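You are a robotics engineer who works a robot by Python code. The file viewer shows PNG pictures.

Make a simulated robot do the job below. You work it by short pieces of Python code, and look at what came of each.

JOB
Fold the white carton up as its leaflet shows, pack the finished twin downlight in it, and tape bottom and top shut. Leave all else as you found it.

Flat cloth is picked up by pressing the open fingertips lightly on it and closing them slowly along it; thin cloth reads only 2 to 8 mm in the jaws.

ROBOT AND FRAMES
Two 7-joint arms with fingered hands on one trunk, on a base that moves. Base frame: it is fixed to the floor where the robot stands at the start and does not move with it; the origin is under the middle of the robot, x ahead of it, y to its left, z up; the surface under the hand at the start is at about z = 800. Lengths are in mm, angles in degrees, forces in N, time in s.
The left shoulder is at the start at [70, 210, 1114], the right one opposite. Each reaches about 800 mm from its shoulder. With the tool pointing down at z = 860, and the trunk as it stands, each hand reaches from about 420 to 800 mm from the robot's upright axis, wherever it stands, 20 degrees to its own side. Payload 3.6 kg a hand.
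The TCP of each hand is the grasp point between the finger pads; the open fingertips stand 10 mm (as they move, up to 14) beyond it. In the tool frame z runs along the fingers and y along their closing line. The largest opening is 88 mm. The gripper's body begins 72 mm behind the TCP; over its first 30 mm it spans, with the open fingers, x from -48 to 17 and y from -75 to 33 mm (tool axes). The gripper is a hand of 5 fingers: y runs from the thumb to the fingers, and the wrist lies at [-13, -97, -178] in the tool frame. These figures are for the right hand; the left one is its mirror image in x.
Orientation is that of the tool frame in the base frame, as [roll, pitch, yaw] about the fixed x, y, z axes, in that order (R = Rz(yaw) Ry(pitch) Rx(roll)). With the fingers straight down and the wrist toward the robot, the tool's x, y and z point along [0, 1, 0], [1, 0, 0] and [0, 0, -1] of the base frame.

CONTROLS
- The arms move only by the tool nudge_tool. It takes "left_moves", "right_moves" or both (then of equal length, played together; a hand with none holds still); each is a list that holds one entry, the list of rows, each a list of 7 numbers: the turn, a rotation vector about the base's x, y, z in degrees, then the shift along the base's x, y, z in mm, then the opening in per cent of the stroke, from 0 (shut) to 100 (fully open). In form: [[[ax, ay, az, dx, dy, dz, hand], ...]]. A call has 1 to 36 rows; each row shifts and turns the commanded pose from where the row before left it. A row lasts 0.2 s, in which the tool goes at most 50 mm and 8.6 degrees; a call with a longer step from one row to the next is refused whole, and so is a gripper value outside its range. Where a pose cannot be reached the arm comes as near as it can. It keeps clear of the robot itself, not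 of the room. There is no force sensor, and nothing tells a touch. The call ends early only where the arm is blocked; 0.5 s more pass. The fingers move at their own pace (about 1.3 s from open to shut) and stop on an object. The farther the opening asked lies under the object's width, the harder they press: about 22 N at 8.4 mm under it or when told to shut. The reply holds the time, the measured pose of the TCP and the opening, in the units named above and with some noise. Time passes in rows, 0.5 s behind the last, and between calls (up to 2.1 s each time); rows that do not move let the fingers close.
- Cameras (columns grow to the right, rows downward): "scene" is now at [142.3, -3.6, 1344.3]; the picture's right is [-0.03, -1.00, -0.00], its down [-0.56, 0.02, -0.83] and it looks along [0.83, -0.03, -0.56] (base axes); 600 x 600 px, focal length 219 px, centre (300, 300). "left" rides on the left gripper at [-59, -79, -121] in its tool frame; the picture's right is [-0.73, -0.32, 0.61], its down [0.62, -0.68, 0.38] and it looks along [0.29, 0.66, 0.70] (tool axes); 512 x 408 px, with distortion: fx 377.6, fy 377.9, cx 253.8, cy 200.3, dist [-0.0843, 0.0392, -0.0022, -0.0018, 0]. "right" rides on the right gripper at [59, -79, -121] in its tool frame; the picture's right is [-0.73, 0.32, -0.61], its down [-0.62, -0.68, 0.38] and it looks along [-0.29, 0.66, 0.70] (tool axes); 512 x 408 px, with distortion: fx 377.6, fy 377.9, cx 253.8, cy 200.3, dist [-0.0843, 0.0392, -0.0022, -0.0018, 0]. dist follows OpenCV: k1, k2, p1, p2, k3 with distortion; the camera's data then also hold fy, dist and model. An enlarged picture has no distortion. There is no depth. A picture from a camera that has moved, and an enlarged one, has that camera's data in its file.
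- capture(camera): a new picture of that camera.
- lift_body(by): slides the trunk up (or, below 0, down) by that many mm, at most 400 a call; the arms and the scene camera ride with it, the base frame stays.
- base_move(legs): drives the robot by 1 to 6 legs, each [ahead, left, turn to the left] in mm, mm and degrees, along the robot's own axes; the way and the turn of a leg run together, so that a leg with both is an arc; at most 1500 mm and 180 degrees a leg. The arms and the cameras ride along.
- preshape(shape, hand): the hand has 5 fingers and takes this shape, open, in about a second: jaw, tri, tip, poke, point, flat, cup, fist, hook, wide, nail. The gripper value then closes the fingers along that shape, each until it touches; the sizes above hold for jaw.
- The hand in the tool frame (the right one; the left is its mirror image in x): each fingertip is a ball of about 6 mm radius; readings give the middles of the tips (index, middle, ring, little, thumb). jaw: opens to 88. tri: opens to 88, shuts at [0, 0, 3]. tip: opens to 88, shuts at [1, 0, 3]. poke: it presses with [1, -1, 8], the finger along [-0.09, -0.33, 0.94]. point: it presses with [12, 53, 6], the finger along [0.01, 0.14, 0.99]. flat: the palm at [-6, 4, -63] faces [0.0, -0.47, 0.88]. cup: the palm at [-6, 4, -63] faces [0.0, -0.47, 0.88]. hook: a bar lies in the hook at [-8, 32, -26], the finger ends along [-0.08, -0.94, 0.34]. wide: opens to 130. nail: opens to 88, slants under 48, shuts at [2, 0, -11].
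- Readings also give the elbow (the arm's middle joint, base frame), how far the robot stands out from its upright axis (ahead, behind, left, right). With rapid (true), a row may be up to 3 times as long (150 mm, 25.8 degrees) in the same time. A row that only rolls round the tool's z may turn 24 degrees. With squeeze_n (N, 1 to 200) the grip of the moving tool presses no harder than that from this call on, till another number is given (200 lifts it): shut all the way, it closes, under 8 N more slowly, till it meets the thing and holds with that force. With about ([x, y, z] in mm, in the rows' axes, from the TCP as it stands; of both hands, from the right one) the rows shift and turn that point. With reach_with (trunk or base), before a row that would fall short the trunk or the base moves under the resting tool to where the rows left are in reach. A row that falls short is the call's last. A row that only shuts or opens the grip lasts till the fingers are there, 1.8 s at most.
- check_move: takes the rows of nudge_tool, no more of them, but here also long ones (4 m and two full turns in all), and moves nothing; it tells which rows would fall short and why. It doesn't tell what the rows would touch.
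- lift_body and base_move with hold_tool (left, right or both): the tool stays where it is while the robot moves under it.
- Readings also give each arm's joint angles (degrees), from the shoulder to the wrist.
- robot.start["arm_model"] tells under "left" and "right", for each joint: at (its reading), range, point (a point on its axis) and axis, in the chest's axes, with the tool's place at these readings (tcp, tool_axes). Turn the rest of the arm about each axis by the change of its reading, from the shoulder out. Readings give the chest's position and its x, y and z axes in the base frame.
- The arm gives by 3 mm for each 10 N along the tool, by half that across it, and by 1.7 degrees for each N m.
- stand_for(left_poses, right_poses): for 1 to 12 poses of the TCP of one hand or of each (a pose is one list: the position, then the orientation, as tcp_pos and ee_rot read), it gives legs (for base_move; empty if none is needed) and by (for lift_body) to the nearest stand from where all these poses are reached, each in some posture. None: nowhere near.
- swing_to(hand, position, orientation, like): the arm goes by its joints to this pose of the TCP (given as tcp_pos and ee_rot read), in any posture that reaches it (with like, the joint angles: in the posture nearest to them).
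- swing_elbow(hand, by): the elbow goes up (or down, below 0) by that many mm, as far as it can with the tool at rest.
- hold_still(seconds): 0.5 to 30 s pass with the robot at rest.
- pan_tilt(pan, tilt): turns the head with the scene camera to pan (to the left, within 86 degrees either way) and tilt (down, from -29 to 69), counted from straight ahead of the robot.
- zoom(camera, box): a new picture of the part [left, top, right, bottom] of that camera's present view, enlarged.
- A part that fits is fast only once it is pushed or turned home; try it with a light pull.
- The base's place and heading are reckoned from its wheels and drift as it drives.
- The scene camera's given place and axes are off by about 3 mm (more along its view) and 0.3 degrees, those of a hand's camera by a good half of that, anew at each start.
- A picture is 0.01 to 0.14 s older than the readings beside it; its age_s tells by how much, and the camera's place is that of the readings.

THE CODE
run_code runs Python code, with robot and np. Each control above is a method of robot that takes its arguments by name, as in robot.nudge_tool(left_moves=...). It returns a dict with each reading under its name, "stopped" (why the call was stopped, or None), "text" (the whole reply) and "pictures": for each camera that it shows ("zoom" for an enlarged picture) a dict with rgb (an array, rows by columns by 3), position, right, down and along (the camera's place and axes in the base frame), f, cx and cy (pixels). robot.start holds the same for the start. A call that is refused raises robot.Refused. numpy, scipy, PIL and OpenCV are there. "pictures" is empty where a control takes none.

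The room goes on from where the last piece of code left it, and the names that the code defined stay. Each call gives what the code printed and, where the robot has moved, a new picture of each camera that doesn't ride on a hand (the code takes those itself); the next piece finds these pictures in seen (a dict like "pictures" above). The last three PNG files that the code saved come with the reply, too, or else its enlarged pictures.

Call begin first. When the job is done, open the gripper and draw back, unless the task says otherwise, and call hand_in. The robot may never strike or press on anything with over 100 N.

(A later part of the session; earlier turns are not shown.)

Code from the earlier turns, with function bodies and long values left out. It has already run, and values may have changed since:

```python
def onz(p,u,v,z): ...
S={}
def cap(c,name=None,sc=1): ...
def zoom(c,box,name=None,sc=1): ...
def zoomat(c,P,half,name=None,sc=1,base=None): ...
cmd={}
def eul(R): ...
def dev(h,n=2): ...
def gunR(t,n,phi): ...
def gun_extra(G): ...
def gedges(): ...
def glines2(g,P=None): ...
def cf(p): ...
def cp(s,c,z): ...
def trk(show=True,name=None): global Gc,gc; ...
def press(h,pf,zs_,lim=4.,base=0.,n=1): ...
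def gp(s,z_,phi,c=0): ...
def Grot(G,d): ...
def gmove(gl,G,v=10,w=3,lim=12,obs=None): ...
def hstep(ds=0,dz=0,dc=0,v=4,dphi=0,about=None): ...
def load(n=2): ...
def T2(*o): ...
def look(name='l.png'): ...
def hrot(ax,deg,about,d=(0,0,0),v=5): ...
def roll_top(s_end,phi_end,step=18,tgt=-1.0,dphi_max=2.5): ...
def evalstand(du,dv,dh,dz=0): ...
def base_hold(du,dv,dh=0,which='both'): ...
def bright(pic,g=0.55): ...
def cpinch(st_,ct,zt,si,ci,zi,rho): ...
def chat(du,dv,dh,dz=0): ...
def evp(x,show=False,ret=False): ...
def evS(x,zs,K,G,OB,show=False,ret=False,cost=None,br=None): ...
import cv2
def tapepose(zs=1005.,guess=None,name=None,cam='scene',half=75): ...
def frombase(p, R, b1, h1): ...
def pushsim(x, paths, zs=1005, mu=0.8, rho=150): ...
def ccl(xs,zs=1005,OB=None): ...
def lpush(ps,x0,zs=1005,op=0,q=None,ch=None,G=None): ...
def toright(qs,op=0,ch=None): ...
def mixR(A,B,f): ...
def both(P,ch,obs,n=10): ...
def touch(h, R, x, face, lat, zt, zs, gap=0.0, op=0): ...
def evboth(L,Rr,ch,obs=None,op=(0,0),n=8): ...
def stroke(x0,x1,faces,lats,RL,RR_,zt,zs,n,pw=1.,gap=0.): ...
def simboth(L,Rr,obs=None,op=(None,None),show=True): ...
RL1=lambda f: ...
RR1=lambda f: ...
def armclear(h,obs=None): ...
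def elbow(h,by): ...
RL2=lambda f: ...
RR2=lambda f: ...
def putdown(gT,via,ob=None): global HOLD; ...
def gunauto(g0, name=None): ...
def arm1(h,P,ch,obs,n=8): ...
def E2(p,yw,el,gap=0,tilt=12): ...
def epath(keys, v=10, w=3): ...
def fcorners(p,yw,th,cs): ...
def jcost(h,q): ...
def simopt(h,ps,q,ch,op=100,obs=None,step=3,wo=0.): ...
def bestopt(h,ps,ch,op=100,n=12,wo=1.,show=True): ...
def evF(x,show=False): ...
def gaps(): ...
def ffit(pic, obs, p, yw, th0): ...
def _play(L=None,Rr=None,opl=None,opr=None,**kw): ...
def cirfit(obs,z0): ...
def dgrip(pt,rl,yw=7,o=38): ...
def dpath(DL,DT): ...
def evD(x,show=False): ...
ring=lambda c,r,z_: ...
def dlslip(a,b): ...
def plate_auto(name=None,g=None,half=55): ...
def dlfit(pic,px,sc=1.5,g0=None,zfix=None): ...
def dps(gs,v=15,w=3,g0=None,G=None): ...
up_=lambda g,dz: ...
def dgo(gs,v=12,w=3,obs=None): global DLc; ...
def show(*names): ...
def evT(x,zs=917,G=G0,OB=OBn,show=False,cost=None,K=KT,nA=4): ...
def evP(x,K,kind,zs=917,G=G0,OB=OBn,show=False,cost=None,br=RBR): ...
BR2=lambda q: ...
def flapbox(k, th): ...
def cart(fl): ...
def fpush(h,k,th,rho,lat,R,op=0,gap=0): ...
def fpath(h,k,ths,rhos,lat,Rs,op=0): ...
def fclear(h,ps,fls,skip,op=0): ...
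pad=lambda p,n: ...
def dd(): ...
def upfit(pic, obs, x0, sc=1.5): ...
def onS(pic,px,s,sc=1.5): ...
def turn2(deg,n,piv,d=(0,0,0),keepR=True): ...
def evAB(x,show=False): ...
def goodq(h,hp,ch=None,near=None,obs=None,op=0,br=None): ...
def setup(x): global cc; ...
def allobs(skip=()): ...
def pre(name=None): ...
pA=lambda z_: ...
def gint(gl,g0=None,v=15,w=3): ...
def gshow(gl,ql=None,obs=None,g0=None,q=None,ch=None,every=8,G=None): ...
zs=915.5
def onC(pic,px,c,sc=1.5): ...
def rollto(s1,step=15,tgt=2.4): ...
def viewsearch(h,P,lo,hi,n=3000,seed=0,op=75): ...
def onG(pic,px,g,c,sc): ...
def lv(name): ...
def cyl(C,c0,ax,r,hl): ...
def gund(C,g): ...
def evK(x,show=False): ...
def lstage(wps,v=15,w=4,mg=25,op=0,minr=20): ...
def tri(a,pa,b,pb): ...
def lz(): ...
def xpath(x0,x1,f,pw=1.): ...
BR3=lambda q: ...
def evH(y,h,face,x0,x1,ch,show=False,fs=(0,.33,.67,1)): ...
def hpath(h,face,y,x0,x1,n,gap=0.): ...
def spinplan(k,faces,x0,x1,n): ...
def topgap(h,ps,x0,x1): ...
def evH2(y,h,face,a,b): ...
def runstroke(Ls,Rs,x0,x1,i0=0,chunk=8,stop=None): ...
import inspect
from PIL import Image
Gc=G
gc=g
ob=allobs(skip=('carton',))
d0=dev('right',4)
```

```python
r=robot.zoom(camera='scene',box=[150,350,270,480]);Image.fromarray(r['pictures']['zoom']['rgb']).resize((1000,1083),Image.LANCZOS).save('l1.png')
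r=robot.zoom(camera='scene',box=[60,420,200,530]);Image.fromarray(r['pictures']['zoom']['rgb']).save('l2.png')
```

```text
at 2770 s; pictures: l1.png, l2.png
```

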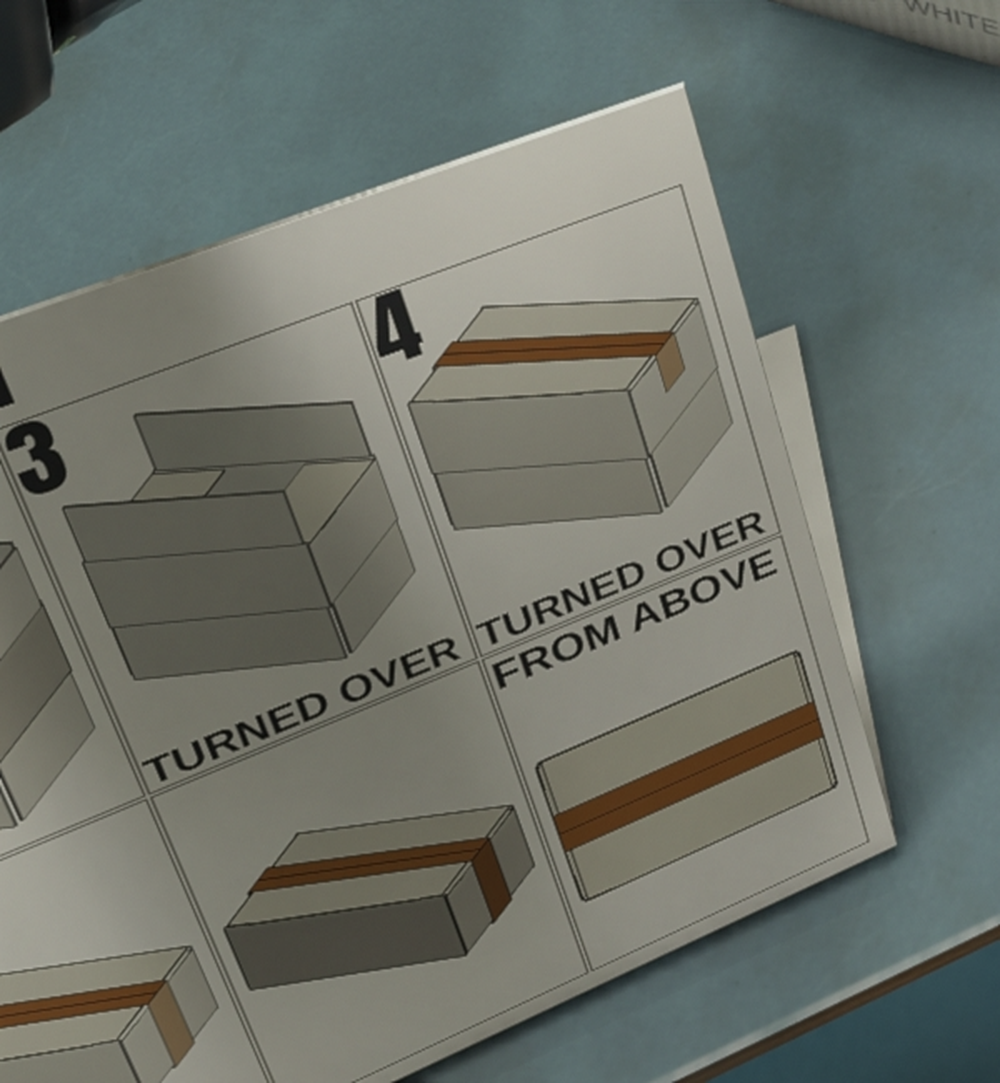

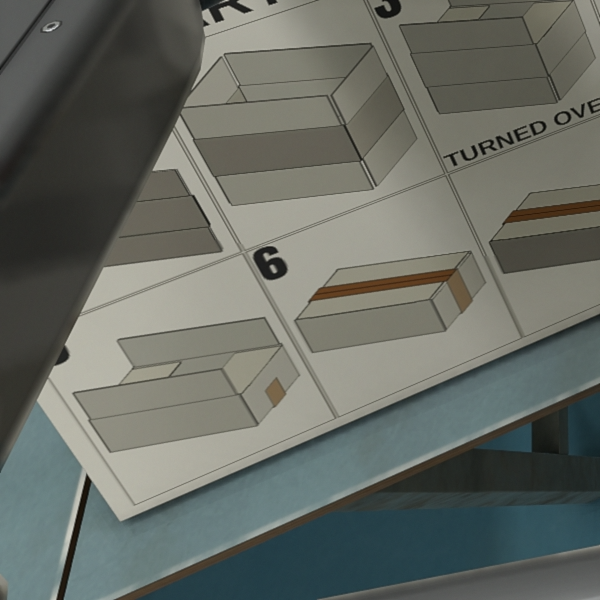

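```python
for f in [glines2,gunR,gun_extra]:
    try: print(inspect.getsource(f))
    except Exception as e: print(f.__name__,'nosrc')
L=glines2((np.zeros(3),np.eye(3)))
for l in L:
    l=np.array(l);print(l.shape,l.min(0).round(1),l.max(0).round(1))
for s_ in [-100,-70,-40]:
    ps,qs=gshow([gp(s_,zs+15,76),gp(s_+5,zs+23,100),gp(s_+5,zs+23,148)],obs=ob,every=5)
```

```text
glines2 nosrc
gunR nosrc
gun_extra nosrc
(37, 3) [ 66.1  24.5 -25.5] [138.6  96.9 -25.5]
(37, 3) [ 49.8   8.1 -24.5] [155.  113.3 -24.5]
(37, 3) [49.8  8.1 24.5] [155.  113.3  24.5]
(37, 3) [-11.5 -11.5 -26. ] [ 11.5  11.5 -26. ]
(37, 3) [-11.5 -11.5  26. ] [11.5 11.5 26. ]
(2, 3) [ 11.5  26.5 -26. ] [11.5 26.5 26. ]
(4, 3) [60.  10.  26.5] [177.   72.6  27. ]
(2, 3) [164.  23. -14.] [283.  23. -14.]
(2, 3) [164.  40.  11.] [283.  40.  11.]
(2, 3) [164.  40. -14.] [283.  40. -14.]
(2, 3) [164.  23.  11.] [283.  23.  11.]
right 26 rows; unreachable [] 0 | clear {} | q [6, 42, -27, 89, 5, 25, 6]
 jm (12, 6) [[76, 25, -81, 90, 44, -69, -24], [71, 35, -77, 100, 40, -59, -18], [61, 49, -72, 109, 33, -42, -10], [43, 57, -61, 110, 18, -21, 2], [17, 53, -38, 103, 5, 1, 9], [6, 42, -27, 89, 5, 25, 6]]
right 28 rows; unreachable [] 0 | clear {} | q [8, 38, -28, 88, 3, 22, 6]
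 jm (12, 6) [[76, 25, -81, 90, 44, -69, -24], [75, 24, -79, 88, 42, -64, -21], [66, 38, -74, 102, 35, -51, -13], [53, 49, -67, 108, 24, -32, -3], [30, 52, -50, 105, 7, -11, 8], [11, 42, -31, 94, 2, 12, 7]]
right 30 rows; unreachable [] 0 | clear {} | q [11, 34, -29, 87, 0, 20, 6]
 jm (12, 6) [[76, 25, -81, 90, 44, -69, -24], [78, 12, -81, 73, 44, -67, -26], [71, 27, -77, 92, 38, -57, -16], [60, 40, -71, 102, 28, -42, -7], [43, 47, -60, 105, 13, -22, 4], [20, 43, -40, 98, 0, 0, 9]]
at 2770 s; pictures: none, as the robot has not moved
```

```python
rollto(-85,step=10)
zoomat('scene',cp(-110,0,zs+10),45,'c.png',sc=1.3)
print(armclear('right'),np.round(S['right_joint angles']))
```

```text
turn [-4.4 -2.9  5.1] pinch [-1.5  5.   0.7] | roller [-124.3   -1.2  932. ] phi 73.1 axis t,z [-0.6 -0.5] | [34, 8, 0, 11, 16, 0.21] 11.9 [13, 13, 12, 10, -15]
('dp', [-0.6, -0.7, 2.7], 'M -0.02') (135, 'k1', 'gun', 0)
turn [-5.3 -2.5  3. ] pinch [-1.5  3.7 -0.5] | roller [-121.4   -0.3  931.5] phi 70.9 axis t,z [-1.5  0.2] | [34, 8, 0, 11, 15, 0.29] 11.9 [13, 14, 12, 10, -15]
('dp', [-0.0, 0.1, 1.9], 'M -0.27') (128, 'k1', 'gun', 0)
turn [-6.1 -2.2  2.6] pinch [-0.5  5.3 -1. ] | roller [-112.     0.4  932. ] phi 70.4 axis t,z [-2.1  0.7] | [34, 8, 0, 11, 15, 0.26] 11.8 [13, 13, 12, 11, -16]
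('dp', [-1.5, -0.1, 1.3], 'M -0.42') (119, 'k1', 'gun', 0)
 off right [-0.7 -0.4 -2.4] [-0.5  0.3 -0.3]
turn [-6.6 -1.8  2. ] pinch [ 1.6  5.2 -2.1] | roller [-105.2    2.7  932.1] phi 69.7 axis t,z [-2.3  1.5] | [33, 8, 0, 11, 15, 0.36] 12.4 [13, 13, 12, 11, -16]
('dp', [0.6, -0.2, 0.5], 'M -0.40') (111, 'k1', 'gun', 0)
turn [-6.8 -1.6  1.5] pinch [ 0.6  5.3 -2.8] | roller [-95.8   1.7 932.3] phi 69.1 axis t,z [-2.3  1.8] | [33, 8, 0, 11, 15, 0.29] 12.5 [12, 13, 12, 11, -16]
('dp', [-1.1, 1.0, -0.6], 'M -0.50') (101, 'k1', 'gun', 0)
turn [-6.7 -1.8  0.7] pinch [ 0.9  3.9 -3.2] | roller [-88.6  -0.2 931.7] phi 68.3 axis t,z [-2.4  1.6] | [33, 8, 0, 11, 14, 0.37] 12.2 [12, 13, 12, 11, -16]
('dp', [0.6, 0.6, 1.1], 'M -0.54') (93, 'k1', 'gun', 0)
turn [-6.7 -1.6  0.1] pinch [ 0.2  6.  -2.8] | roller [-88.8  -0.2 932.9] phi 67.7 axis t,z [-2.3  1.7] | [33, 8, 0, 11, 14, 0.32] 12.2 [12, 13, 12, 11, -16]
('dp', [-1.0, 0.9, 0.8], 'M -0.54') (92, 'k1', 'gun', 0)
turn [-6.  -1.   0.6] pinch [ 0.6  5.4 -1.8] | roller [-81.9   2.1 931.9] phi 68.2 axis t,z [-1.4  1.9] | [33, 8, 0, 11, 14, 0.36] 12.2 [12, 13, 12, 11, -16]
('dp', [-0.7, -0.1, 2.3], 'M -0.59') (88, 'k1', 'gun', 0)
{} [ 78.  15. -82.  78.  44. -68. -24.]
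at 2790 s; pictures: scene, c.png
```

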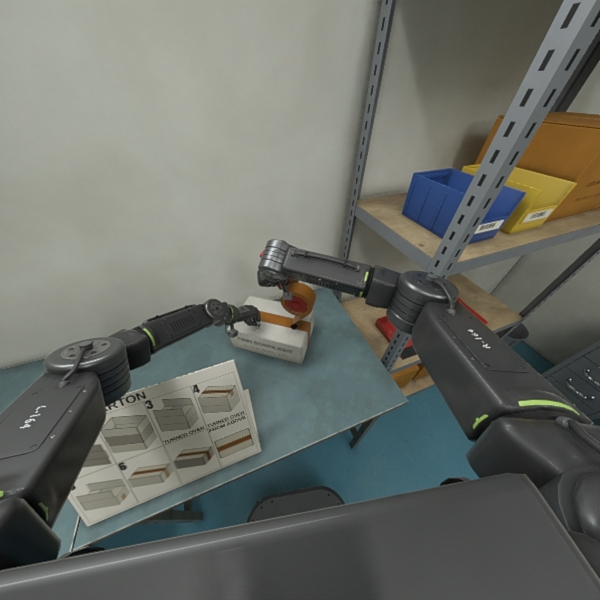

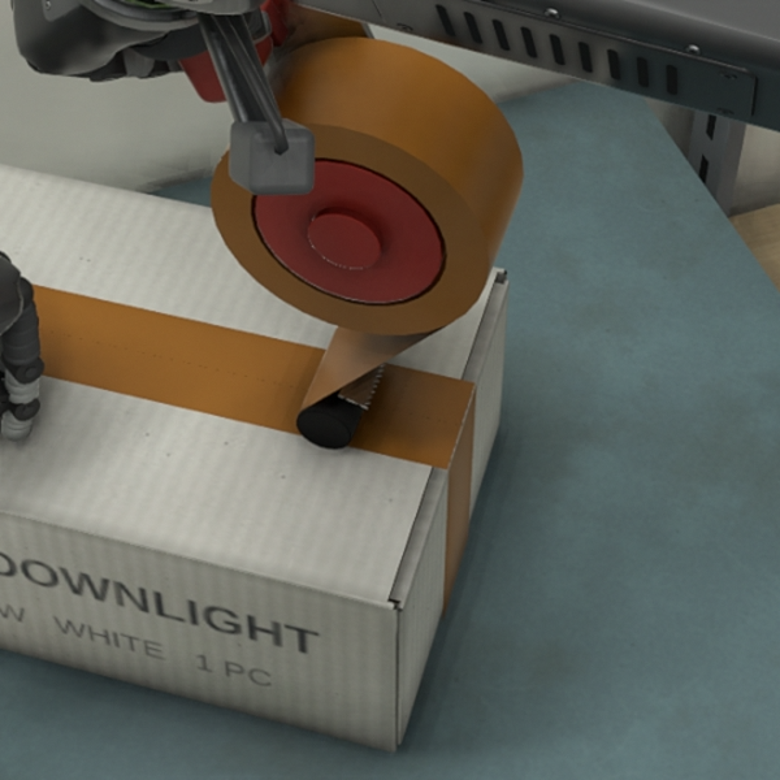

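```python
hstep(ds=-12,dz=8);trk();trk();print(load(2))
for g_ in [gp(-84,zs+24,88),gp(-90,zs+25,108)]:
    gmove([g_],Gc,v=6,w=2.5,obs=ob);trk();print(load(2),armclear('right'))
zoomat('scene',cp(-130,0,zs+10),55,'c.png',sc=1.3)
ps,qs=gshow([gp(-92,zs+26,128),gp(-94,zs+26,146)],obs=ob,every=3)
```

```text
turn [-8.4 -1.5  8.1] pinch [-1.   3.7 -4.4] | roller [-67.5   0.2 932.5] phi 76.4 axis t,z [-4.   1.7] | [34, 8, 0, 11, 16, 0.34] 11.7 [14, 13, 10, 7, -14]
turn [-8.4 -1.5  8.1] pinch [-1.   3.6 -4.3] | roller [-67.4   0.2 932.4] phi 76.4 axis t,z [-4.   1.6] | [34, 8, 0, 11, 16, 0.41] 11.7 [14, 13, 10, 7, -14]
('dp', [-0.4, 1.2, -0.4], 'M -0.17')
 off right [-0.6  0.1 -3.2] [ 0.2 -0.1 -0.3]
 q [73, 34, -78, 97, 45, -56, -24] to left (86, 'gun', 'pip1', 0) {}
turn [-5.7 -1.7  9.4] pinch [-3.9  2.6  0.1] | roller [-78.9   0.7 934.1] phi 89.4 axis t,z [ 2.5 -0.6] | [34, 8, 0, 11, 16, 0.26] 11.4 [14, 12, 11, 8, -15]
('dp', [-0.9, 0.8, -1.5], 'M 0.04') {}
 q [57, 52, -69, 110, 33, -36, -11] to left (96, 'gun', 'pip1', 0) {}
turn [-3.7 -2.8  7.1] pinch [-3.   4.8  0.9] | roller [-97.7  -4.8 936.4] phi 105.7 axis t,z [ 2.1 -0.8] | [34, 8, 0, 11, 15, 0.23] 13.3 [13, 12, 12, 9, -16]
('dp', [0.5, 0.9, 0.4], 'M -0.18') {}
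right 14 rows; unreachable [] 0 | clear {} | q [6, 43, -27, 92, 7, 21, 4]
 jm (34, 4) [[54, 53, -68, 110, 31, -32, -9], [43, 57, -61, 110, 21, -22, -1], [28, 56, -48, 108, 11, -11, 5], [14, 51, -35, 103, 6, 2, 6], [7, 45, -28, 95, 6, 16, 4]]
at 2799 s; pictures: scene, c.png
```

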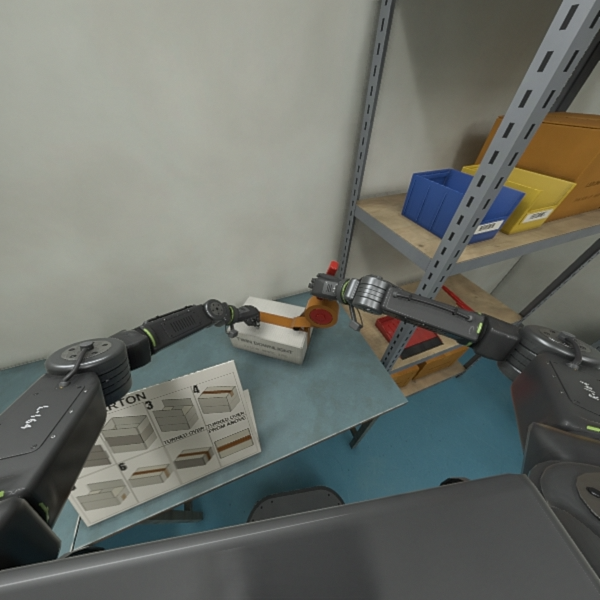

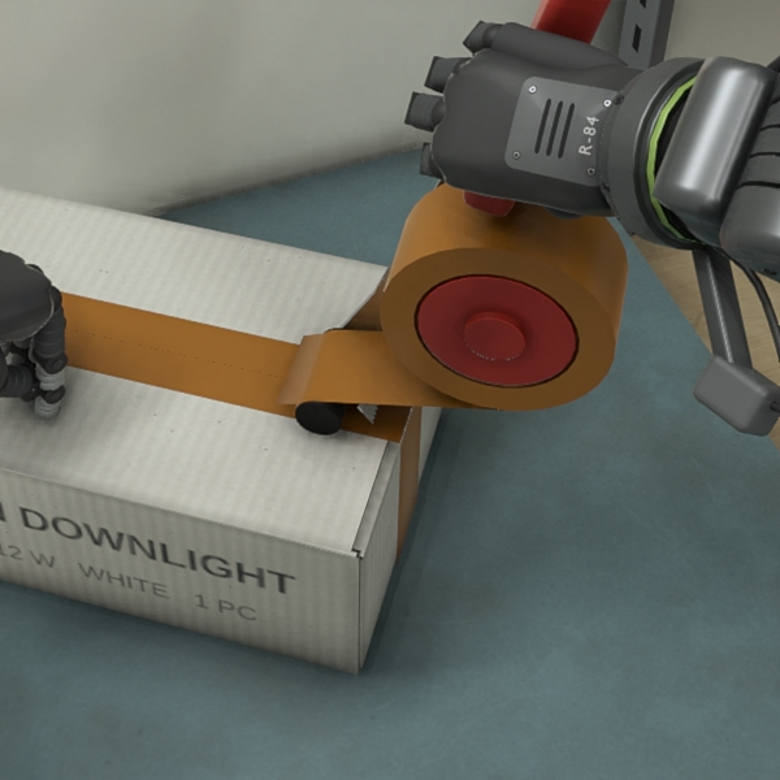

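```python
gmove([gp(-82,zs+27,124)],Gc,v=6,w=2.5,obs=ob);trk();trk();print(load(2),armclear('right'))
gmove([gp(-80,zs+29,142)],Gc,v=6,w=2.5,obs=ob);trk();trk();print(load(2),armclear('right'))
pz=zoomat('scene',cp(-140,0,zs+10),55,'c.png',sc=1.3)
def gpts():
    hub=gc[0]+gc[1]@np.array([102.4,60.7,0]);bl=gc[0]+gc[1]@np.array([11.5,26.5,0])
    h=cf(hub);b=cf(bl);return 'hub',h.round(1),'edge gap %.1f'%(np.hypot(h[0]+142,h[2]-zs)-52.6),'blade',b.round(1)
print(gpts())
```

```text
off right [-0.8  0.6 -2.9] [ 0.1  0.3 -0.1]
 q [31, 54, -50, 109, 12, -15, 4] to left (98, 'gun', 'pip1', 7) {}
turn [-4.7 -3.4  5.3] pinch [-1.8  3.9  0.5] | roller [-86.1  -2.7 937. ] phi 122.1 axis t,z [-0.8 -1.2] | [34, 8, 0, 11, 15, 0.23] 13.3 [13, 12, 12, 9, -16]
turn [-4.7 -3.4  5.3] pinch [-1.8  3.8  0.6] | roller [-86.   -2.7 937. ] phi 122.1 axis t,z [-0.8 -1.2] | [34, 8, 0, 11, 15, 0.17] 13.3 [13, 12, 12, 9, -16]
('dp', [-0.5, 0.5, -0.6], 'M -0.24') {}
 q [8, 43, -28, 95, 5, 16, 3] to left (95, 'gun', 'pip1', 6) {}
turn [-5.1 -2.1  2.7] pinch [-3.1  3.   0.4] | roller [-81.3   4.4 935.2] phi 139.5 axis t,z [-1.2  0.5] | [34, 8, 0, 11, 14, 0.2] 11.3 [13, 12, 12, 11, -16]
turn [-5.1 -2.   2.7] pinch [-2.8  3.3  0. ] | roller [-81.7   4.3 935.2] phi 139.5 axis t,z [-1.3  0.5] | [34, 8, 0, 11, 14, 0.2] 11.3 [13, 12, 12, 11, -16]
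('dp', [0.7, 2.0, 0.1], 'M -0.16') {}
('hub', array([-199. ,    1.5,  955.6]), 'edge gap 17.1', 'blade', array([-107.7,    3.9,  922.5]))
at 2807 s; pictures: scene, c.png
```

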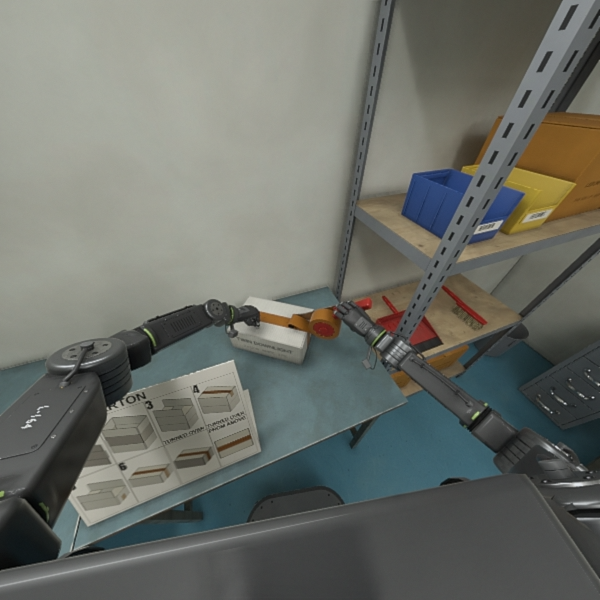

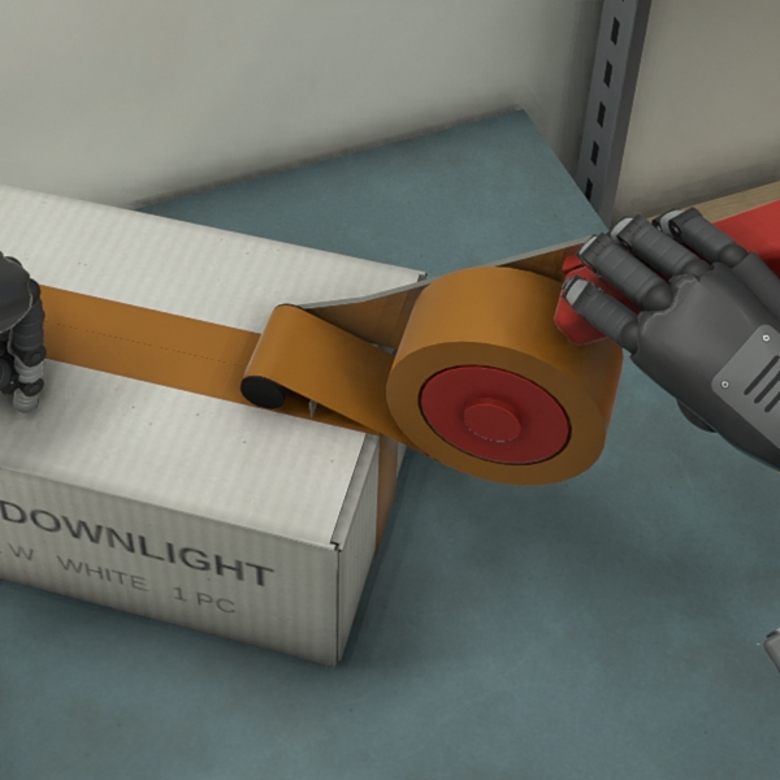

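```python
d0=dev('right',4)
ims=[]
for i in range(5):
    hstep(dz=-4,dc=-0.6);trk();print(load(2),gpts())
    pz=zoomat('scene',cp(-100,0,zs+10),24)
    ims.append(pz['rgb'] if isinstance(pz,dict) else None)
print([type(i) for i in ims])
if ims[0] is not None:
    W=np.vstack([np.hstack([cv2.resize(i,(400,400)) for i in ims[:3]]),np.hstack([cv2.resize(i,(400,400)) for i in ims[3:]+ims[-1:]])]);Image.fromarray(W).save('c.png')
```

```text
turn [-7.8 -1.5  3.4] pinch [-1.   4.6 -1.7] | roller [-83.    4.4 934.1] phi 140.3 axis t,z [-3.5 -1.1] | [34, 8, 0, 10, 15, 0.26] 11.6 [13, 12, 12, 10, -16]
('dp', [-0.5, -1.3, 0.0], 'M -0.00') ('hub', array([-200.4,   -2.4,  952.7]), 'edge gap 16.6', 'blade', array([-108.7,    2.5,  921.1]))
turn [-8.1 -1.1  4.6] pinch [-1.5  5.9 -1.4] | roller [-82.    5.8 933.1] phi 141.7 axis t,z [-4.  -1.1] | [34, 8, 0, 11, 16, 0.35] 11.7 [13, 12, 12, 10, -15]
('dp', [-0.5, -1.4, 0.7], 'M 0.08') ('hub', array([-199.7,   -2.2,  949. ]), 'edge gap 14.1', 'blade', array([-107.4,    3.8,  919.5]))
turn [-8.2 -1.2  5.6] pinch [ 0.3  3.1 -1.8] | roller [-81.7   4.7 935.2] phi 142.6 axis t,z [-4.  -1.3] | [34, 8, 0, 11, 16, 0.28] 11.7 [14, 12, 12, 8, -15]
('dp', [-2.9, -1.1, 0.5], 'M 0.12') ('hub', array([-199.6,   -3.2,  949.1]), 'edge gap 14.1', 'blade', array([-106.8,    2.6,  921.1]))
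 off right [-1.6 -2.2  1.8] [ 0.4 -0.6 -0.2]
turn [-6.  -1.7  6.8] pinch [-2.   4.6 -0.4] | roller [-80.2   3.2 935.8] phi 144.2 axis t,z [-2.2  0.2] | [34, 8, 0, 11, 16, 0.28] 12.0 [13, 13, 11, 9, -16]
('dp', [-4.2, -0.6, 3.2], 'M 0.34') ('hub', array([-198.7,   -1.3,  946.4]), 'edge gap 12.0', 'blade', array([-105. ,    2.3,  921. ]))
 off right [-1.9 -2.8  2.8] [ 0.4 -0.6 -0.2]
turn [-5.9 -1.6  7.8] pinch [-0.1  2.3  0.1] | roller [-79.2   3.2 938.8] phi 145.2 axis t,z [-2.2  0.4] | [34, 8, 0, 11, 16, 0.21] 12.1 [13, 13, 11, 8, -16]
('dp', [-4.6, -0.6, 4.3], 'M 0.34') ('hub', array([-197.8,   -1.4,  947.3]), 'edge gap 11.7', 'blade', array([-103.7,    2.4,  923.6]))
[<class 'numpy.ndarray'>, <class 'numpy.ndarray'>, <class 'numpy.ndarray'>, <class 'numpy.ndarray'>, <class 'numpy.ndarray'>]
at 2818 s; pictures: scene, c.png
```

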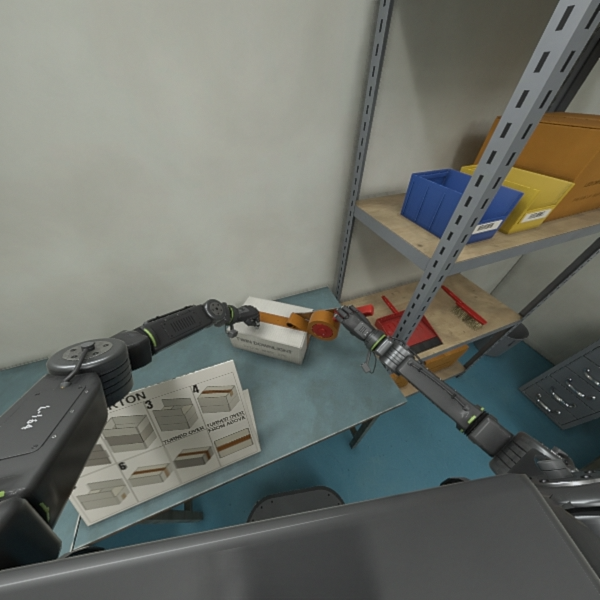

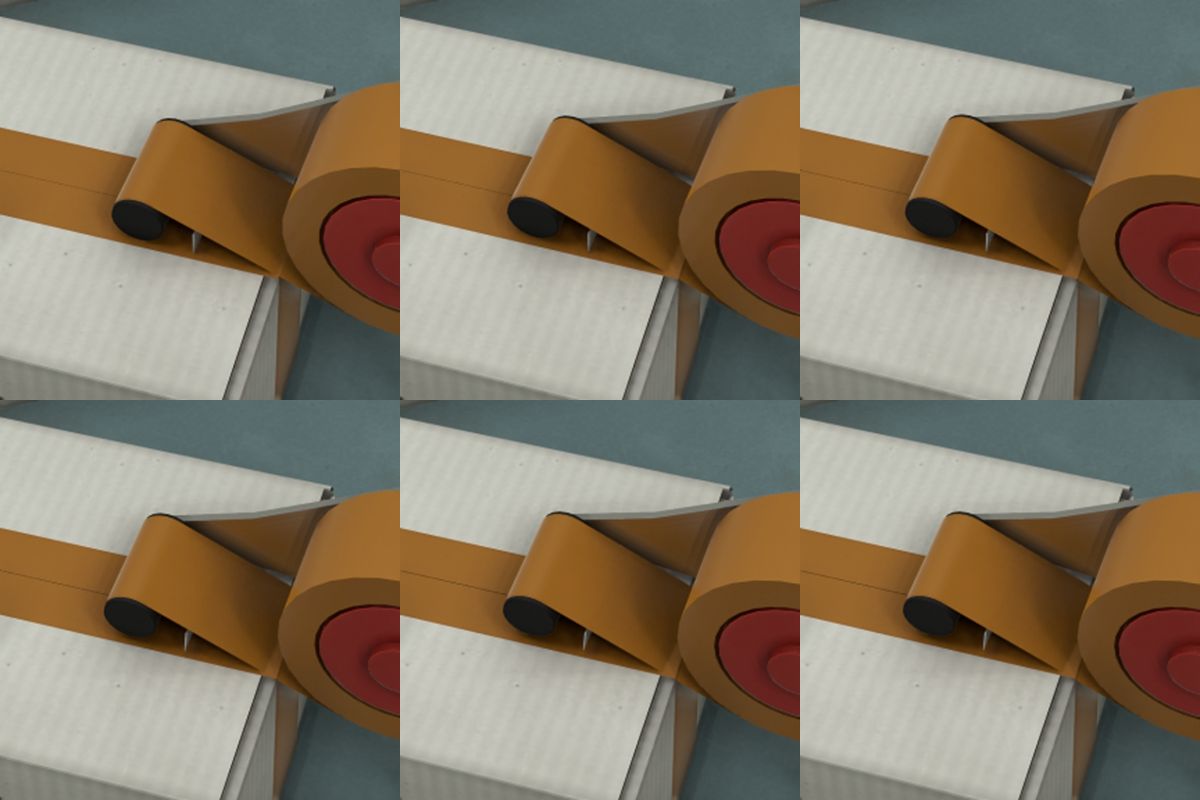

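```python
hstep(dz=22);trk();print(load(2),gpts())
hstep(dz=6);trk();print(load(2),gpts())
a=zoomat('scene',cp(-100,0,zs+10),24,'c.png',sc=1.5)
pl=cap('left');Image.fromarray(pl['rgb']).save('l.png')
```

```text
off right [-0.6  1.7 -2.1] [0.  0.1 0. ]
turn [-5.7 -2.4  4.1] pinch [-3.2  3.6  0.9] | roller [-79.7  -0.6 940.3] phi 140.8 axis t,z [-1.4 -0.2] | [34, 8, 0, 11, 14, 0.22] 11.9 [13, 13, 12, 10, -15]
('dp', [-0.4, -2.0, -0.4], 'M -0.07') ('hub', array([-197.4,   -3.4,  957.9]), 'edge gap 17.2', 'blade', array([-105.4,   -1.2,  927. ]))
turn [-6.2 -3.   4.7] pinch [-3.9  4.3  1.8] | roller [-79.7  -0.4 947.7] phi 141.4 axis t,z [-1.4 -0.9] | [34, 8, 0, 11, 15, 0.22] 12.5 [13, 13, 12, 9, -15]
('dp', [-1.2, -1.8, 0.4], 'M -0.07') ('hub', array([-197.6,   -2.9,  964.1]), 'edge gap 21.2', 'blade', array([-105.2,   -1.2,  934.1]))
at 2822 s; pictures: scene, c.png, l.png
```

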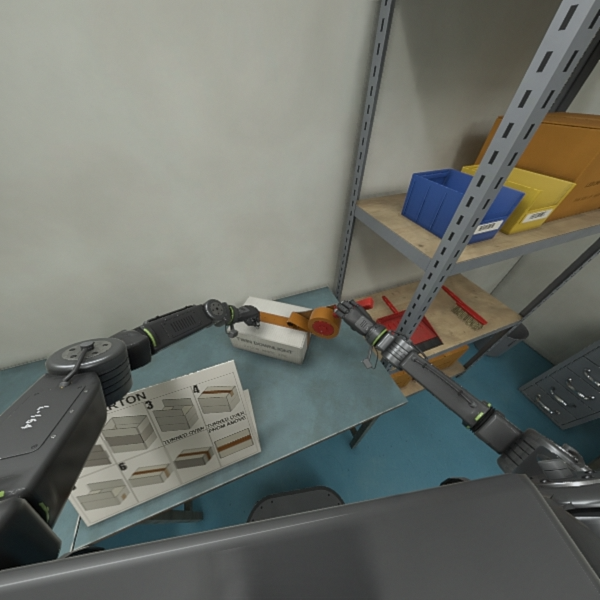

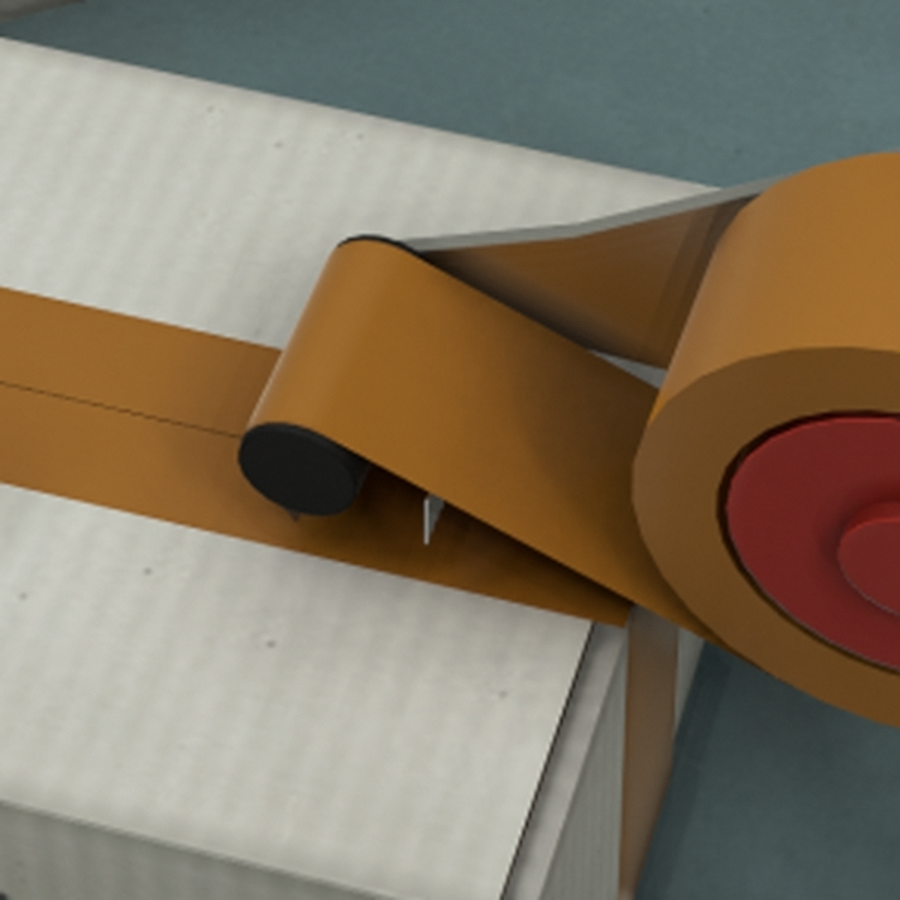

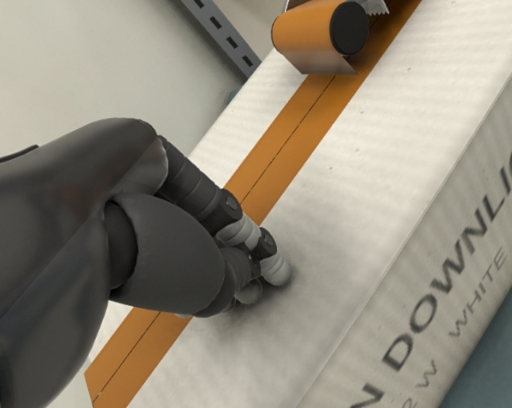

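```python
hstep(ds=-8,dz=-9);trk();print(load(2),gpts())
d0=dev('right',4)
ims=[]
for i in range(6):
    hstep(dz=-4);tr=trk();l=load(3);print(l,gpts())
    ims.append(cap('left')['rgb'][:130,230:430])
    if l[1][2]>3: break
while len(ims)<6: ims.append(ims[-1]*0)
W=np.vstack([np.hstack([cv2.resize(i,(400,260)) for i in ims[:3]]),np.hstack([cv2.resize(i,(400,260)) for i in ims[3:]])]);Image.fromarray(W).save('l.png')
a=zoomat('scene',cp(-100,0,zs+10),24,'c.png',sc=1.2)
```

```text
turn [-6.6 -2.3  4.6] pinch [-1.8  2.   0.4] | roller [-87.    0.2 941.8] phi 141.3 axis t,z [-1.9 -0.8] | [34, 8, 0, 11, 15, 0.21] 12.5 [13, 13, 12, 9, -15]
('dp', [-0.5, -1.3, 0.5], 'M -0.07') ('hub', array([-204.8,   -3.5,  958.4]), 'edge gap 23.5', 'blade', array([-112.5,   -0.8,  928.3]))
turn [-6.6 -1.9  4.8] pinch [-2.8  3.1  0.1] | roller [-87.8   1.3 936.8] phi 141.6 axis t,z [-2.3 -0.6] | [34, 8, 0, 11, 15, 0.21] 12.5 [13, 13, 11, 9, -15]
('dp', [-1.0, -0.2, -0.3], 'M 0.00') ('hub', array([-205.7,   -3.2,  952.9]), 'edge gap 21.3', 'blade', array([-113.3,    0.2,  923.2]))
turn [-6.3 -2.1  5.6] pinch [-3.3  3.8  1.2] | roller [-84.9   2.  935.4] phi 142.3 axis t,z [-2.  -0.4] | [34, 8, 0, 11, 15, 0.21] 12.6 [13, 13, 11, 9, -16]
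('dp', [0.8, -0.0, 1.0], 'M 0.03') ('hub', array([-203. ,   -2. ,  949.9]), 'edge gap 17.5', 'blade', array([-110.2,    1. ,  921.5]))
turn [-6.3 -1.9  6.9] pinch [-2.9  3.3 -1. ] | roller [-85.    1.  936.1] phi 143.8 axis t,z [-2.1 -0.4] | [34, 8, 0, 11, 15, 0.23] 12.6 [13, 13, 11, 8, -16]
('dp', [-1.5, 0.7, 1.0], 'M 0.11') ('hub', array([-203.5,   -3.3,  947.5]), 'edge gap 16.7', 'blade', array([-109.9,   -0. ,  921.5]))
turn [-6.9 -2.1  7.9] pinch [-2.2  2.7  0.5] | roller [-82.9   0.3 937.3] phi 145.0 axis t,z [-2.3 -0.9] | [34, 8, 0, 10, 16, 0.23] 12.6 [13, 13, 10, 8, -16]
('dp', [-0.8, -1.5, 1.6], 'M 0.23') ('hub', array([-201.5,   -4.3,  946.4]), 'edge gap 14.5', 'blade', array([-107.5,   -0.9,  922.2]))
 off right [-2.4 -0.2  1.1] [ 0.4 -0.2 -0.1]
turn [-6.9 -2.2  8.9] pinch [-1.8  2.7  2. ] | roller [-83.3   1.4 937.4] phi 146.1 axis t,z [-2.2 -1. ] | [34, 8, 0, 11, 15, 0.24] 12.8 [14, 13, 10, 8, -16]
('dp', [-2.1, -1.2, 2.1], 'M 0.29') ('hub', array([-202.1,   -2.9,  944. ]), 'edge gap 13.9', 'blade', array([-107.6,    0.2,  921.8]))
 off right [-1.6 -1.5  2.3] [ 0.5 -0.4 -0. ]
turn [-6.5 -2.6  9.9] pinch [-2.1  2.6  0.4] | roller [-82.   -0.5 937.6] phi 147.3 axis t,z [-1.5 -0.9] | [34, 8, 0, 11, 16, 0.23] 12.4 [14, 13, 10, 7, -16]
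('dp', [-2.6, 0.1, 3.3], 'M 0.41') ('hub', array([-201. ,   -3.4,  942. ]), 'edge gap 12.0', 'blade', array([-106. ,   -1.3,  921.6]))
at 2839 s; pictures: scene, l.png, c.png
```

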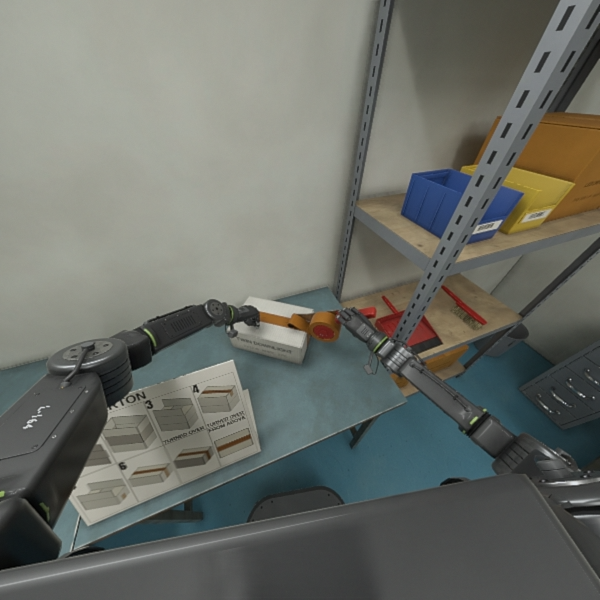

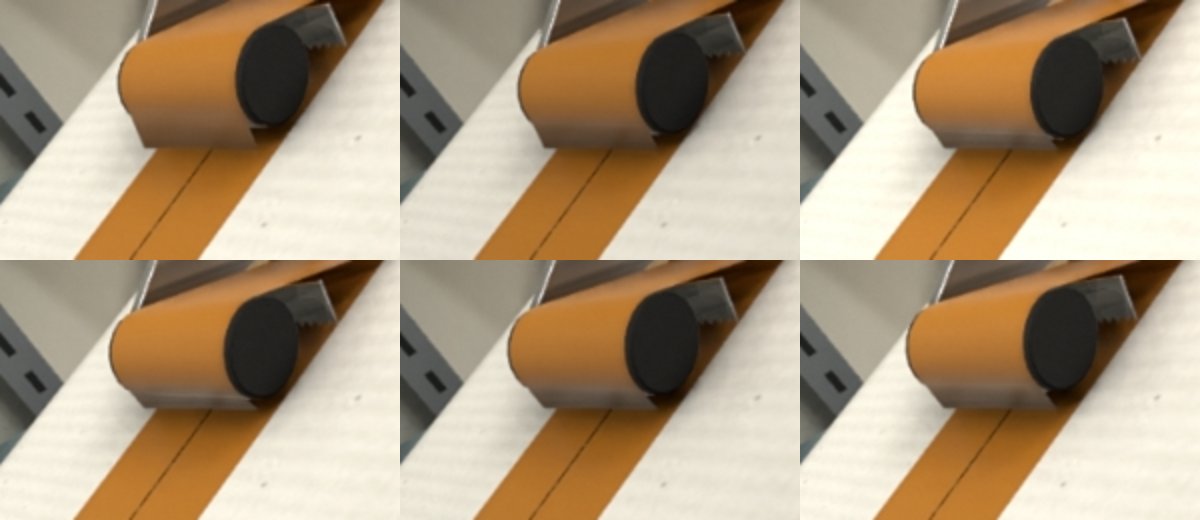

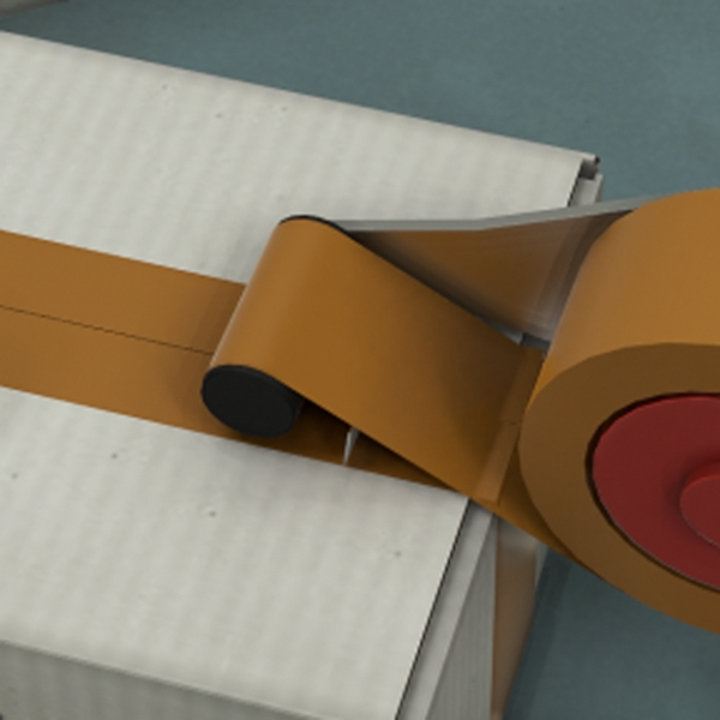

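```python
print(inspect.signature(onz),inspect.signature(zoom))
r=robot.zoom(camera='left',box=[260,0,420,128]);pz=r['pictures']['zoom'];Image.fromarray(pz['rgb']).save('l.png');print(pz['rgb'].shape)
```

```text
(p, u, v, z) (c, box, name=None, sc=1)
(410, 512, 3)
at 2839 s; pictures: l.png
```

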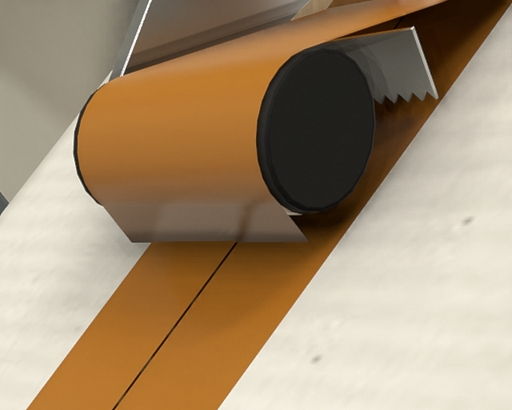

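```python
pz=zoom('left',[260,0,420,128]) 
print(type(pz))
for nm,(u,v) in {'span L':(132,242),'span R':(307,241),'tooth R':(438,99),'tooth':(391,104),'tape edge R':(331,254),'tape edge L':(150,243),'seam':(237,243)}.items():
    print(nm,cf(onz(pz,u,v,zs)).round(1))
```

```text
<class 'dict'>
span L [-74.3  32.6 915.5]
span R [-74.7 -15.3 915.5]
tooth R [-107.5  -21.3  915.5]
tooth [-107.6  -11.2  915.5]
tape edge R [-71.8 -22.8 915.5]
tape edge L [-74.1  26.6 915.5]
seam [-74.2   1.6 915.5]
at 2839 s; pictures: 4106_zoom.png
```

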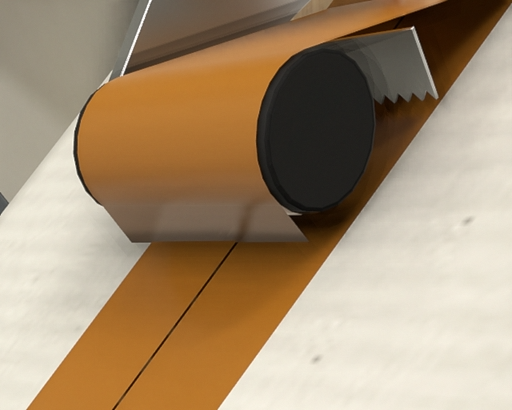

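```python
hstep(dz=22);trk();trk();print(load(2),gpts())
gmove([gp(-77.5,zs+25,140.5,3)],Gc,v=4,w=2,obs=ob);trk();trk();print(gpts())
d0=dev('right',4)
```

```text
turn [-6.  -2.7  3.1] pinch [-0.5  3.5  1.9] | roller [-91.    0.2 935.7] phi 139.8 axis t,z [-1.4 -0.6] | [34, 8, 0, 10, 14, 0.19] 11.9 [13, 13, 12, 10, -16]
turn [-6.  -2.6  3.1] pinch [-0.2  3.7  1.6] | roller [-91.3   0.2 935.7] phi 139.8 axis t,z [-1.5 -0.6] | [34, 8, 0, 11, 14, 0.15] 11.9 [13, 13, 12, 10, -16]
('dp', [0.6, -0.3, 0.2], 'M 0.07') ('hub', array([-208.7,   -2.7,  955.4]), 'edge gap 25.1', 'blade', array([-117.2,   -0.6,  922.9]))
 q [10, 43, -30, 93, 5, 18, 4] to left (93, 'gun', 'pip1', 3) {}
turn [-6.7 -3.   4. ] pinch [-3.3  2.3  1.5] | roller [-72.7   0.7 940.7] phi 141.4 axis t,z [-0.  -0.8] | [34, 8, 0, 10, 15, 0.2] 11.9 [13, 13, 12, 9, -17]
turn [-6.5 -3.   4. ] pinch [-3.7  2.   2. ] | roller [-72.2   0.8 940.8] phi 141.4 axis t,z [ 0.1 -0.8] | [34, 8, 0, 10, 14, 0.2] 11.9 [13, 13, 12, 9, -17]
('hub', array([-190.1,    1.2,  957.2]), 'edge gap 11.1', 'blade', array([-97.7,   0.6, 927.2]))
at 2845 s; pictures: scene
```

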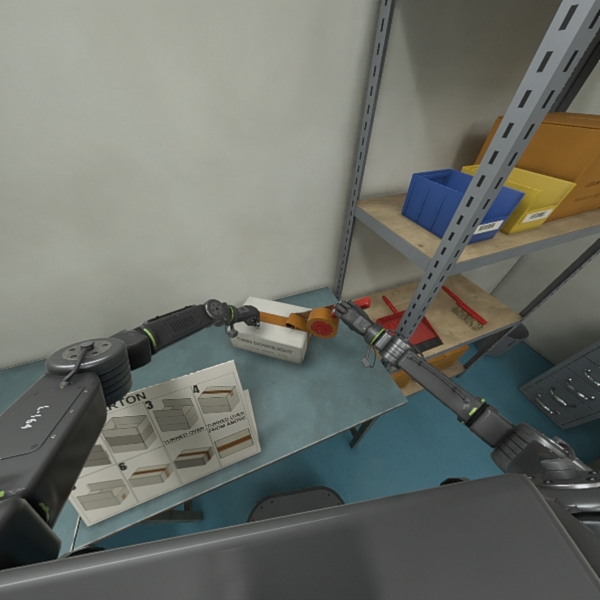

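```python
def lcrop():
    r=zoom('left',[260,0,420,128]);return cv2.resize(r['rgb'],(400,320))
def sheet(ims,name):
    ims=list(ims)
    while len(ims)%3: ims.append(ims[-1]*0)
    Image.fromarray(np.vstack([np.hstack(ims[i:i+3]) for i in range(0,len(ims),3)])).save(name)
ims=[]
for i in range(6):
    hstep(dphi=-1.5,about=cmd['right'][0].copy());tr=trk();l=load(3);print(l,gpts())
    ims.append(lcrop())
    if tr[2]>10 or abs(l[1][2])>3.5: break
sheet(ims,'l.png')
a=zoomat('scene',cp(-100,0,zs+10),24,'c.png',sc=1.2)
```

```text
turn [-6.1 -3.   3.8] pinch [-2.8  2.5  1.7] | roller [-75.3   0.8 937.1] phi 140.1 axis t,z [ 0.3 -0.3] | [34, 8, 0, 10, 14, 0.21] 11.9 [13, 13, 12, 10, -17]
('dp', [0.0, -0.0, -0.6], 'M 0.17') ('hub', array([-192.8,    1.4,  956.2]), 'edge gap 12.5', 'blade', array([-101.1,    0.8,  924.1]))
turn [-7.4 -2.4  4.9] pinch [-3.2  3.5  0.4] | roller [-76.5   1.6 935.1] phi 139.6 axis t,z [-1.  -1.1] | [34, 8, 0, 11, 15, 0.23] 12.2 [13, 13, 11, 10, -16]
('dp', [-0.2, -0.1, -0.3], 'M 0.16') ('hub', array([-193.9,   -0. ,  955.1]), 'edge gap 12.7', 'blade', array([-102.5,    0.9,  922.3]))
turn [-7.4 -2.1  5.7] pinch [-3.   3.6  0.8] | roller [-77.9   3.2 933.5] phi 139.1 axis t,z [-1.2 -0.7] | [34, 8, 0, 11, 15, 0.19] 12.2 [13, 13, 10, 8, -16]
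('dp', [-0.2, -0.1, -0.5], 'M 0.22') ('hub', array([-195. ,    1.1,  954.8]), 'edge gap 13.4', 'blade', array([-104. ,    2.6,  921. ]))
turn [-8.3 -1.5  7.2] pinch [-1.8  2.3  0.2] | roller [-78.    4.1 934.8] phi 138.9 axis t,z [-2.2 -1.1] | [34, 8, 0, 11, 16, 0.19] 11.8 [12, 13, 10, 8, -16]
('dp', [-0.2, -0.3, -0.1], 'M 0.12') ('hub', array([-195. ,    0. ,  956.4]), 'edge gap 14.3', 'blade', array([-104. ,    2.9,  922.4]))
turn [-7.7 -1.6  8.5] pinch [-1.8  1.3  1.2] | roller [-77.7   4.8 935.3] phi 138.8 axis t,z [-1.6 -0.4] | [34, 8, 0, 11, 16, 0.26] 11.7 [14, 13, 10, 7, -16]
('dp', [-0.5, -0.1, -0.3], 'M 0.19') ('hub', array([-194.7,    1.7,  957. ]), 'edge gap 14.5', 'blade', array([-103.8,    4. ,  923. ]))
 off right [-1.2  1.8 -1.3] [ 0.6 -0.5  0.1]
turn [-6.2 -1.1  9.6] pinch [-1.2  2.6  3. ] | roller [-78.2   5.6 934.6] phi 138.8 axis t,z [-0.7  0.8] | [34, 8, 0, 11, 15, 0.18] 11.8 [13, 13, 10, 7, -16]
('dp', [0.4, -0.9, -0.3], 'M 0.34') ('hub', array([-195.2,    3.8,  956.4]), 'edge gap 14.5', 'blade', array([-104.3,    5.4,  922.3]))
at 2858 s; pictures: scene, l.png, c.png
```

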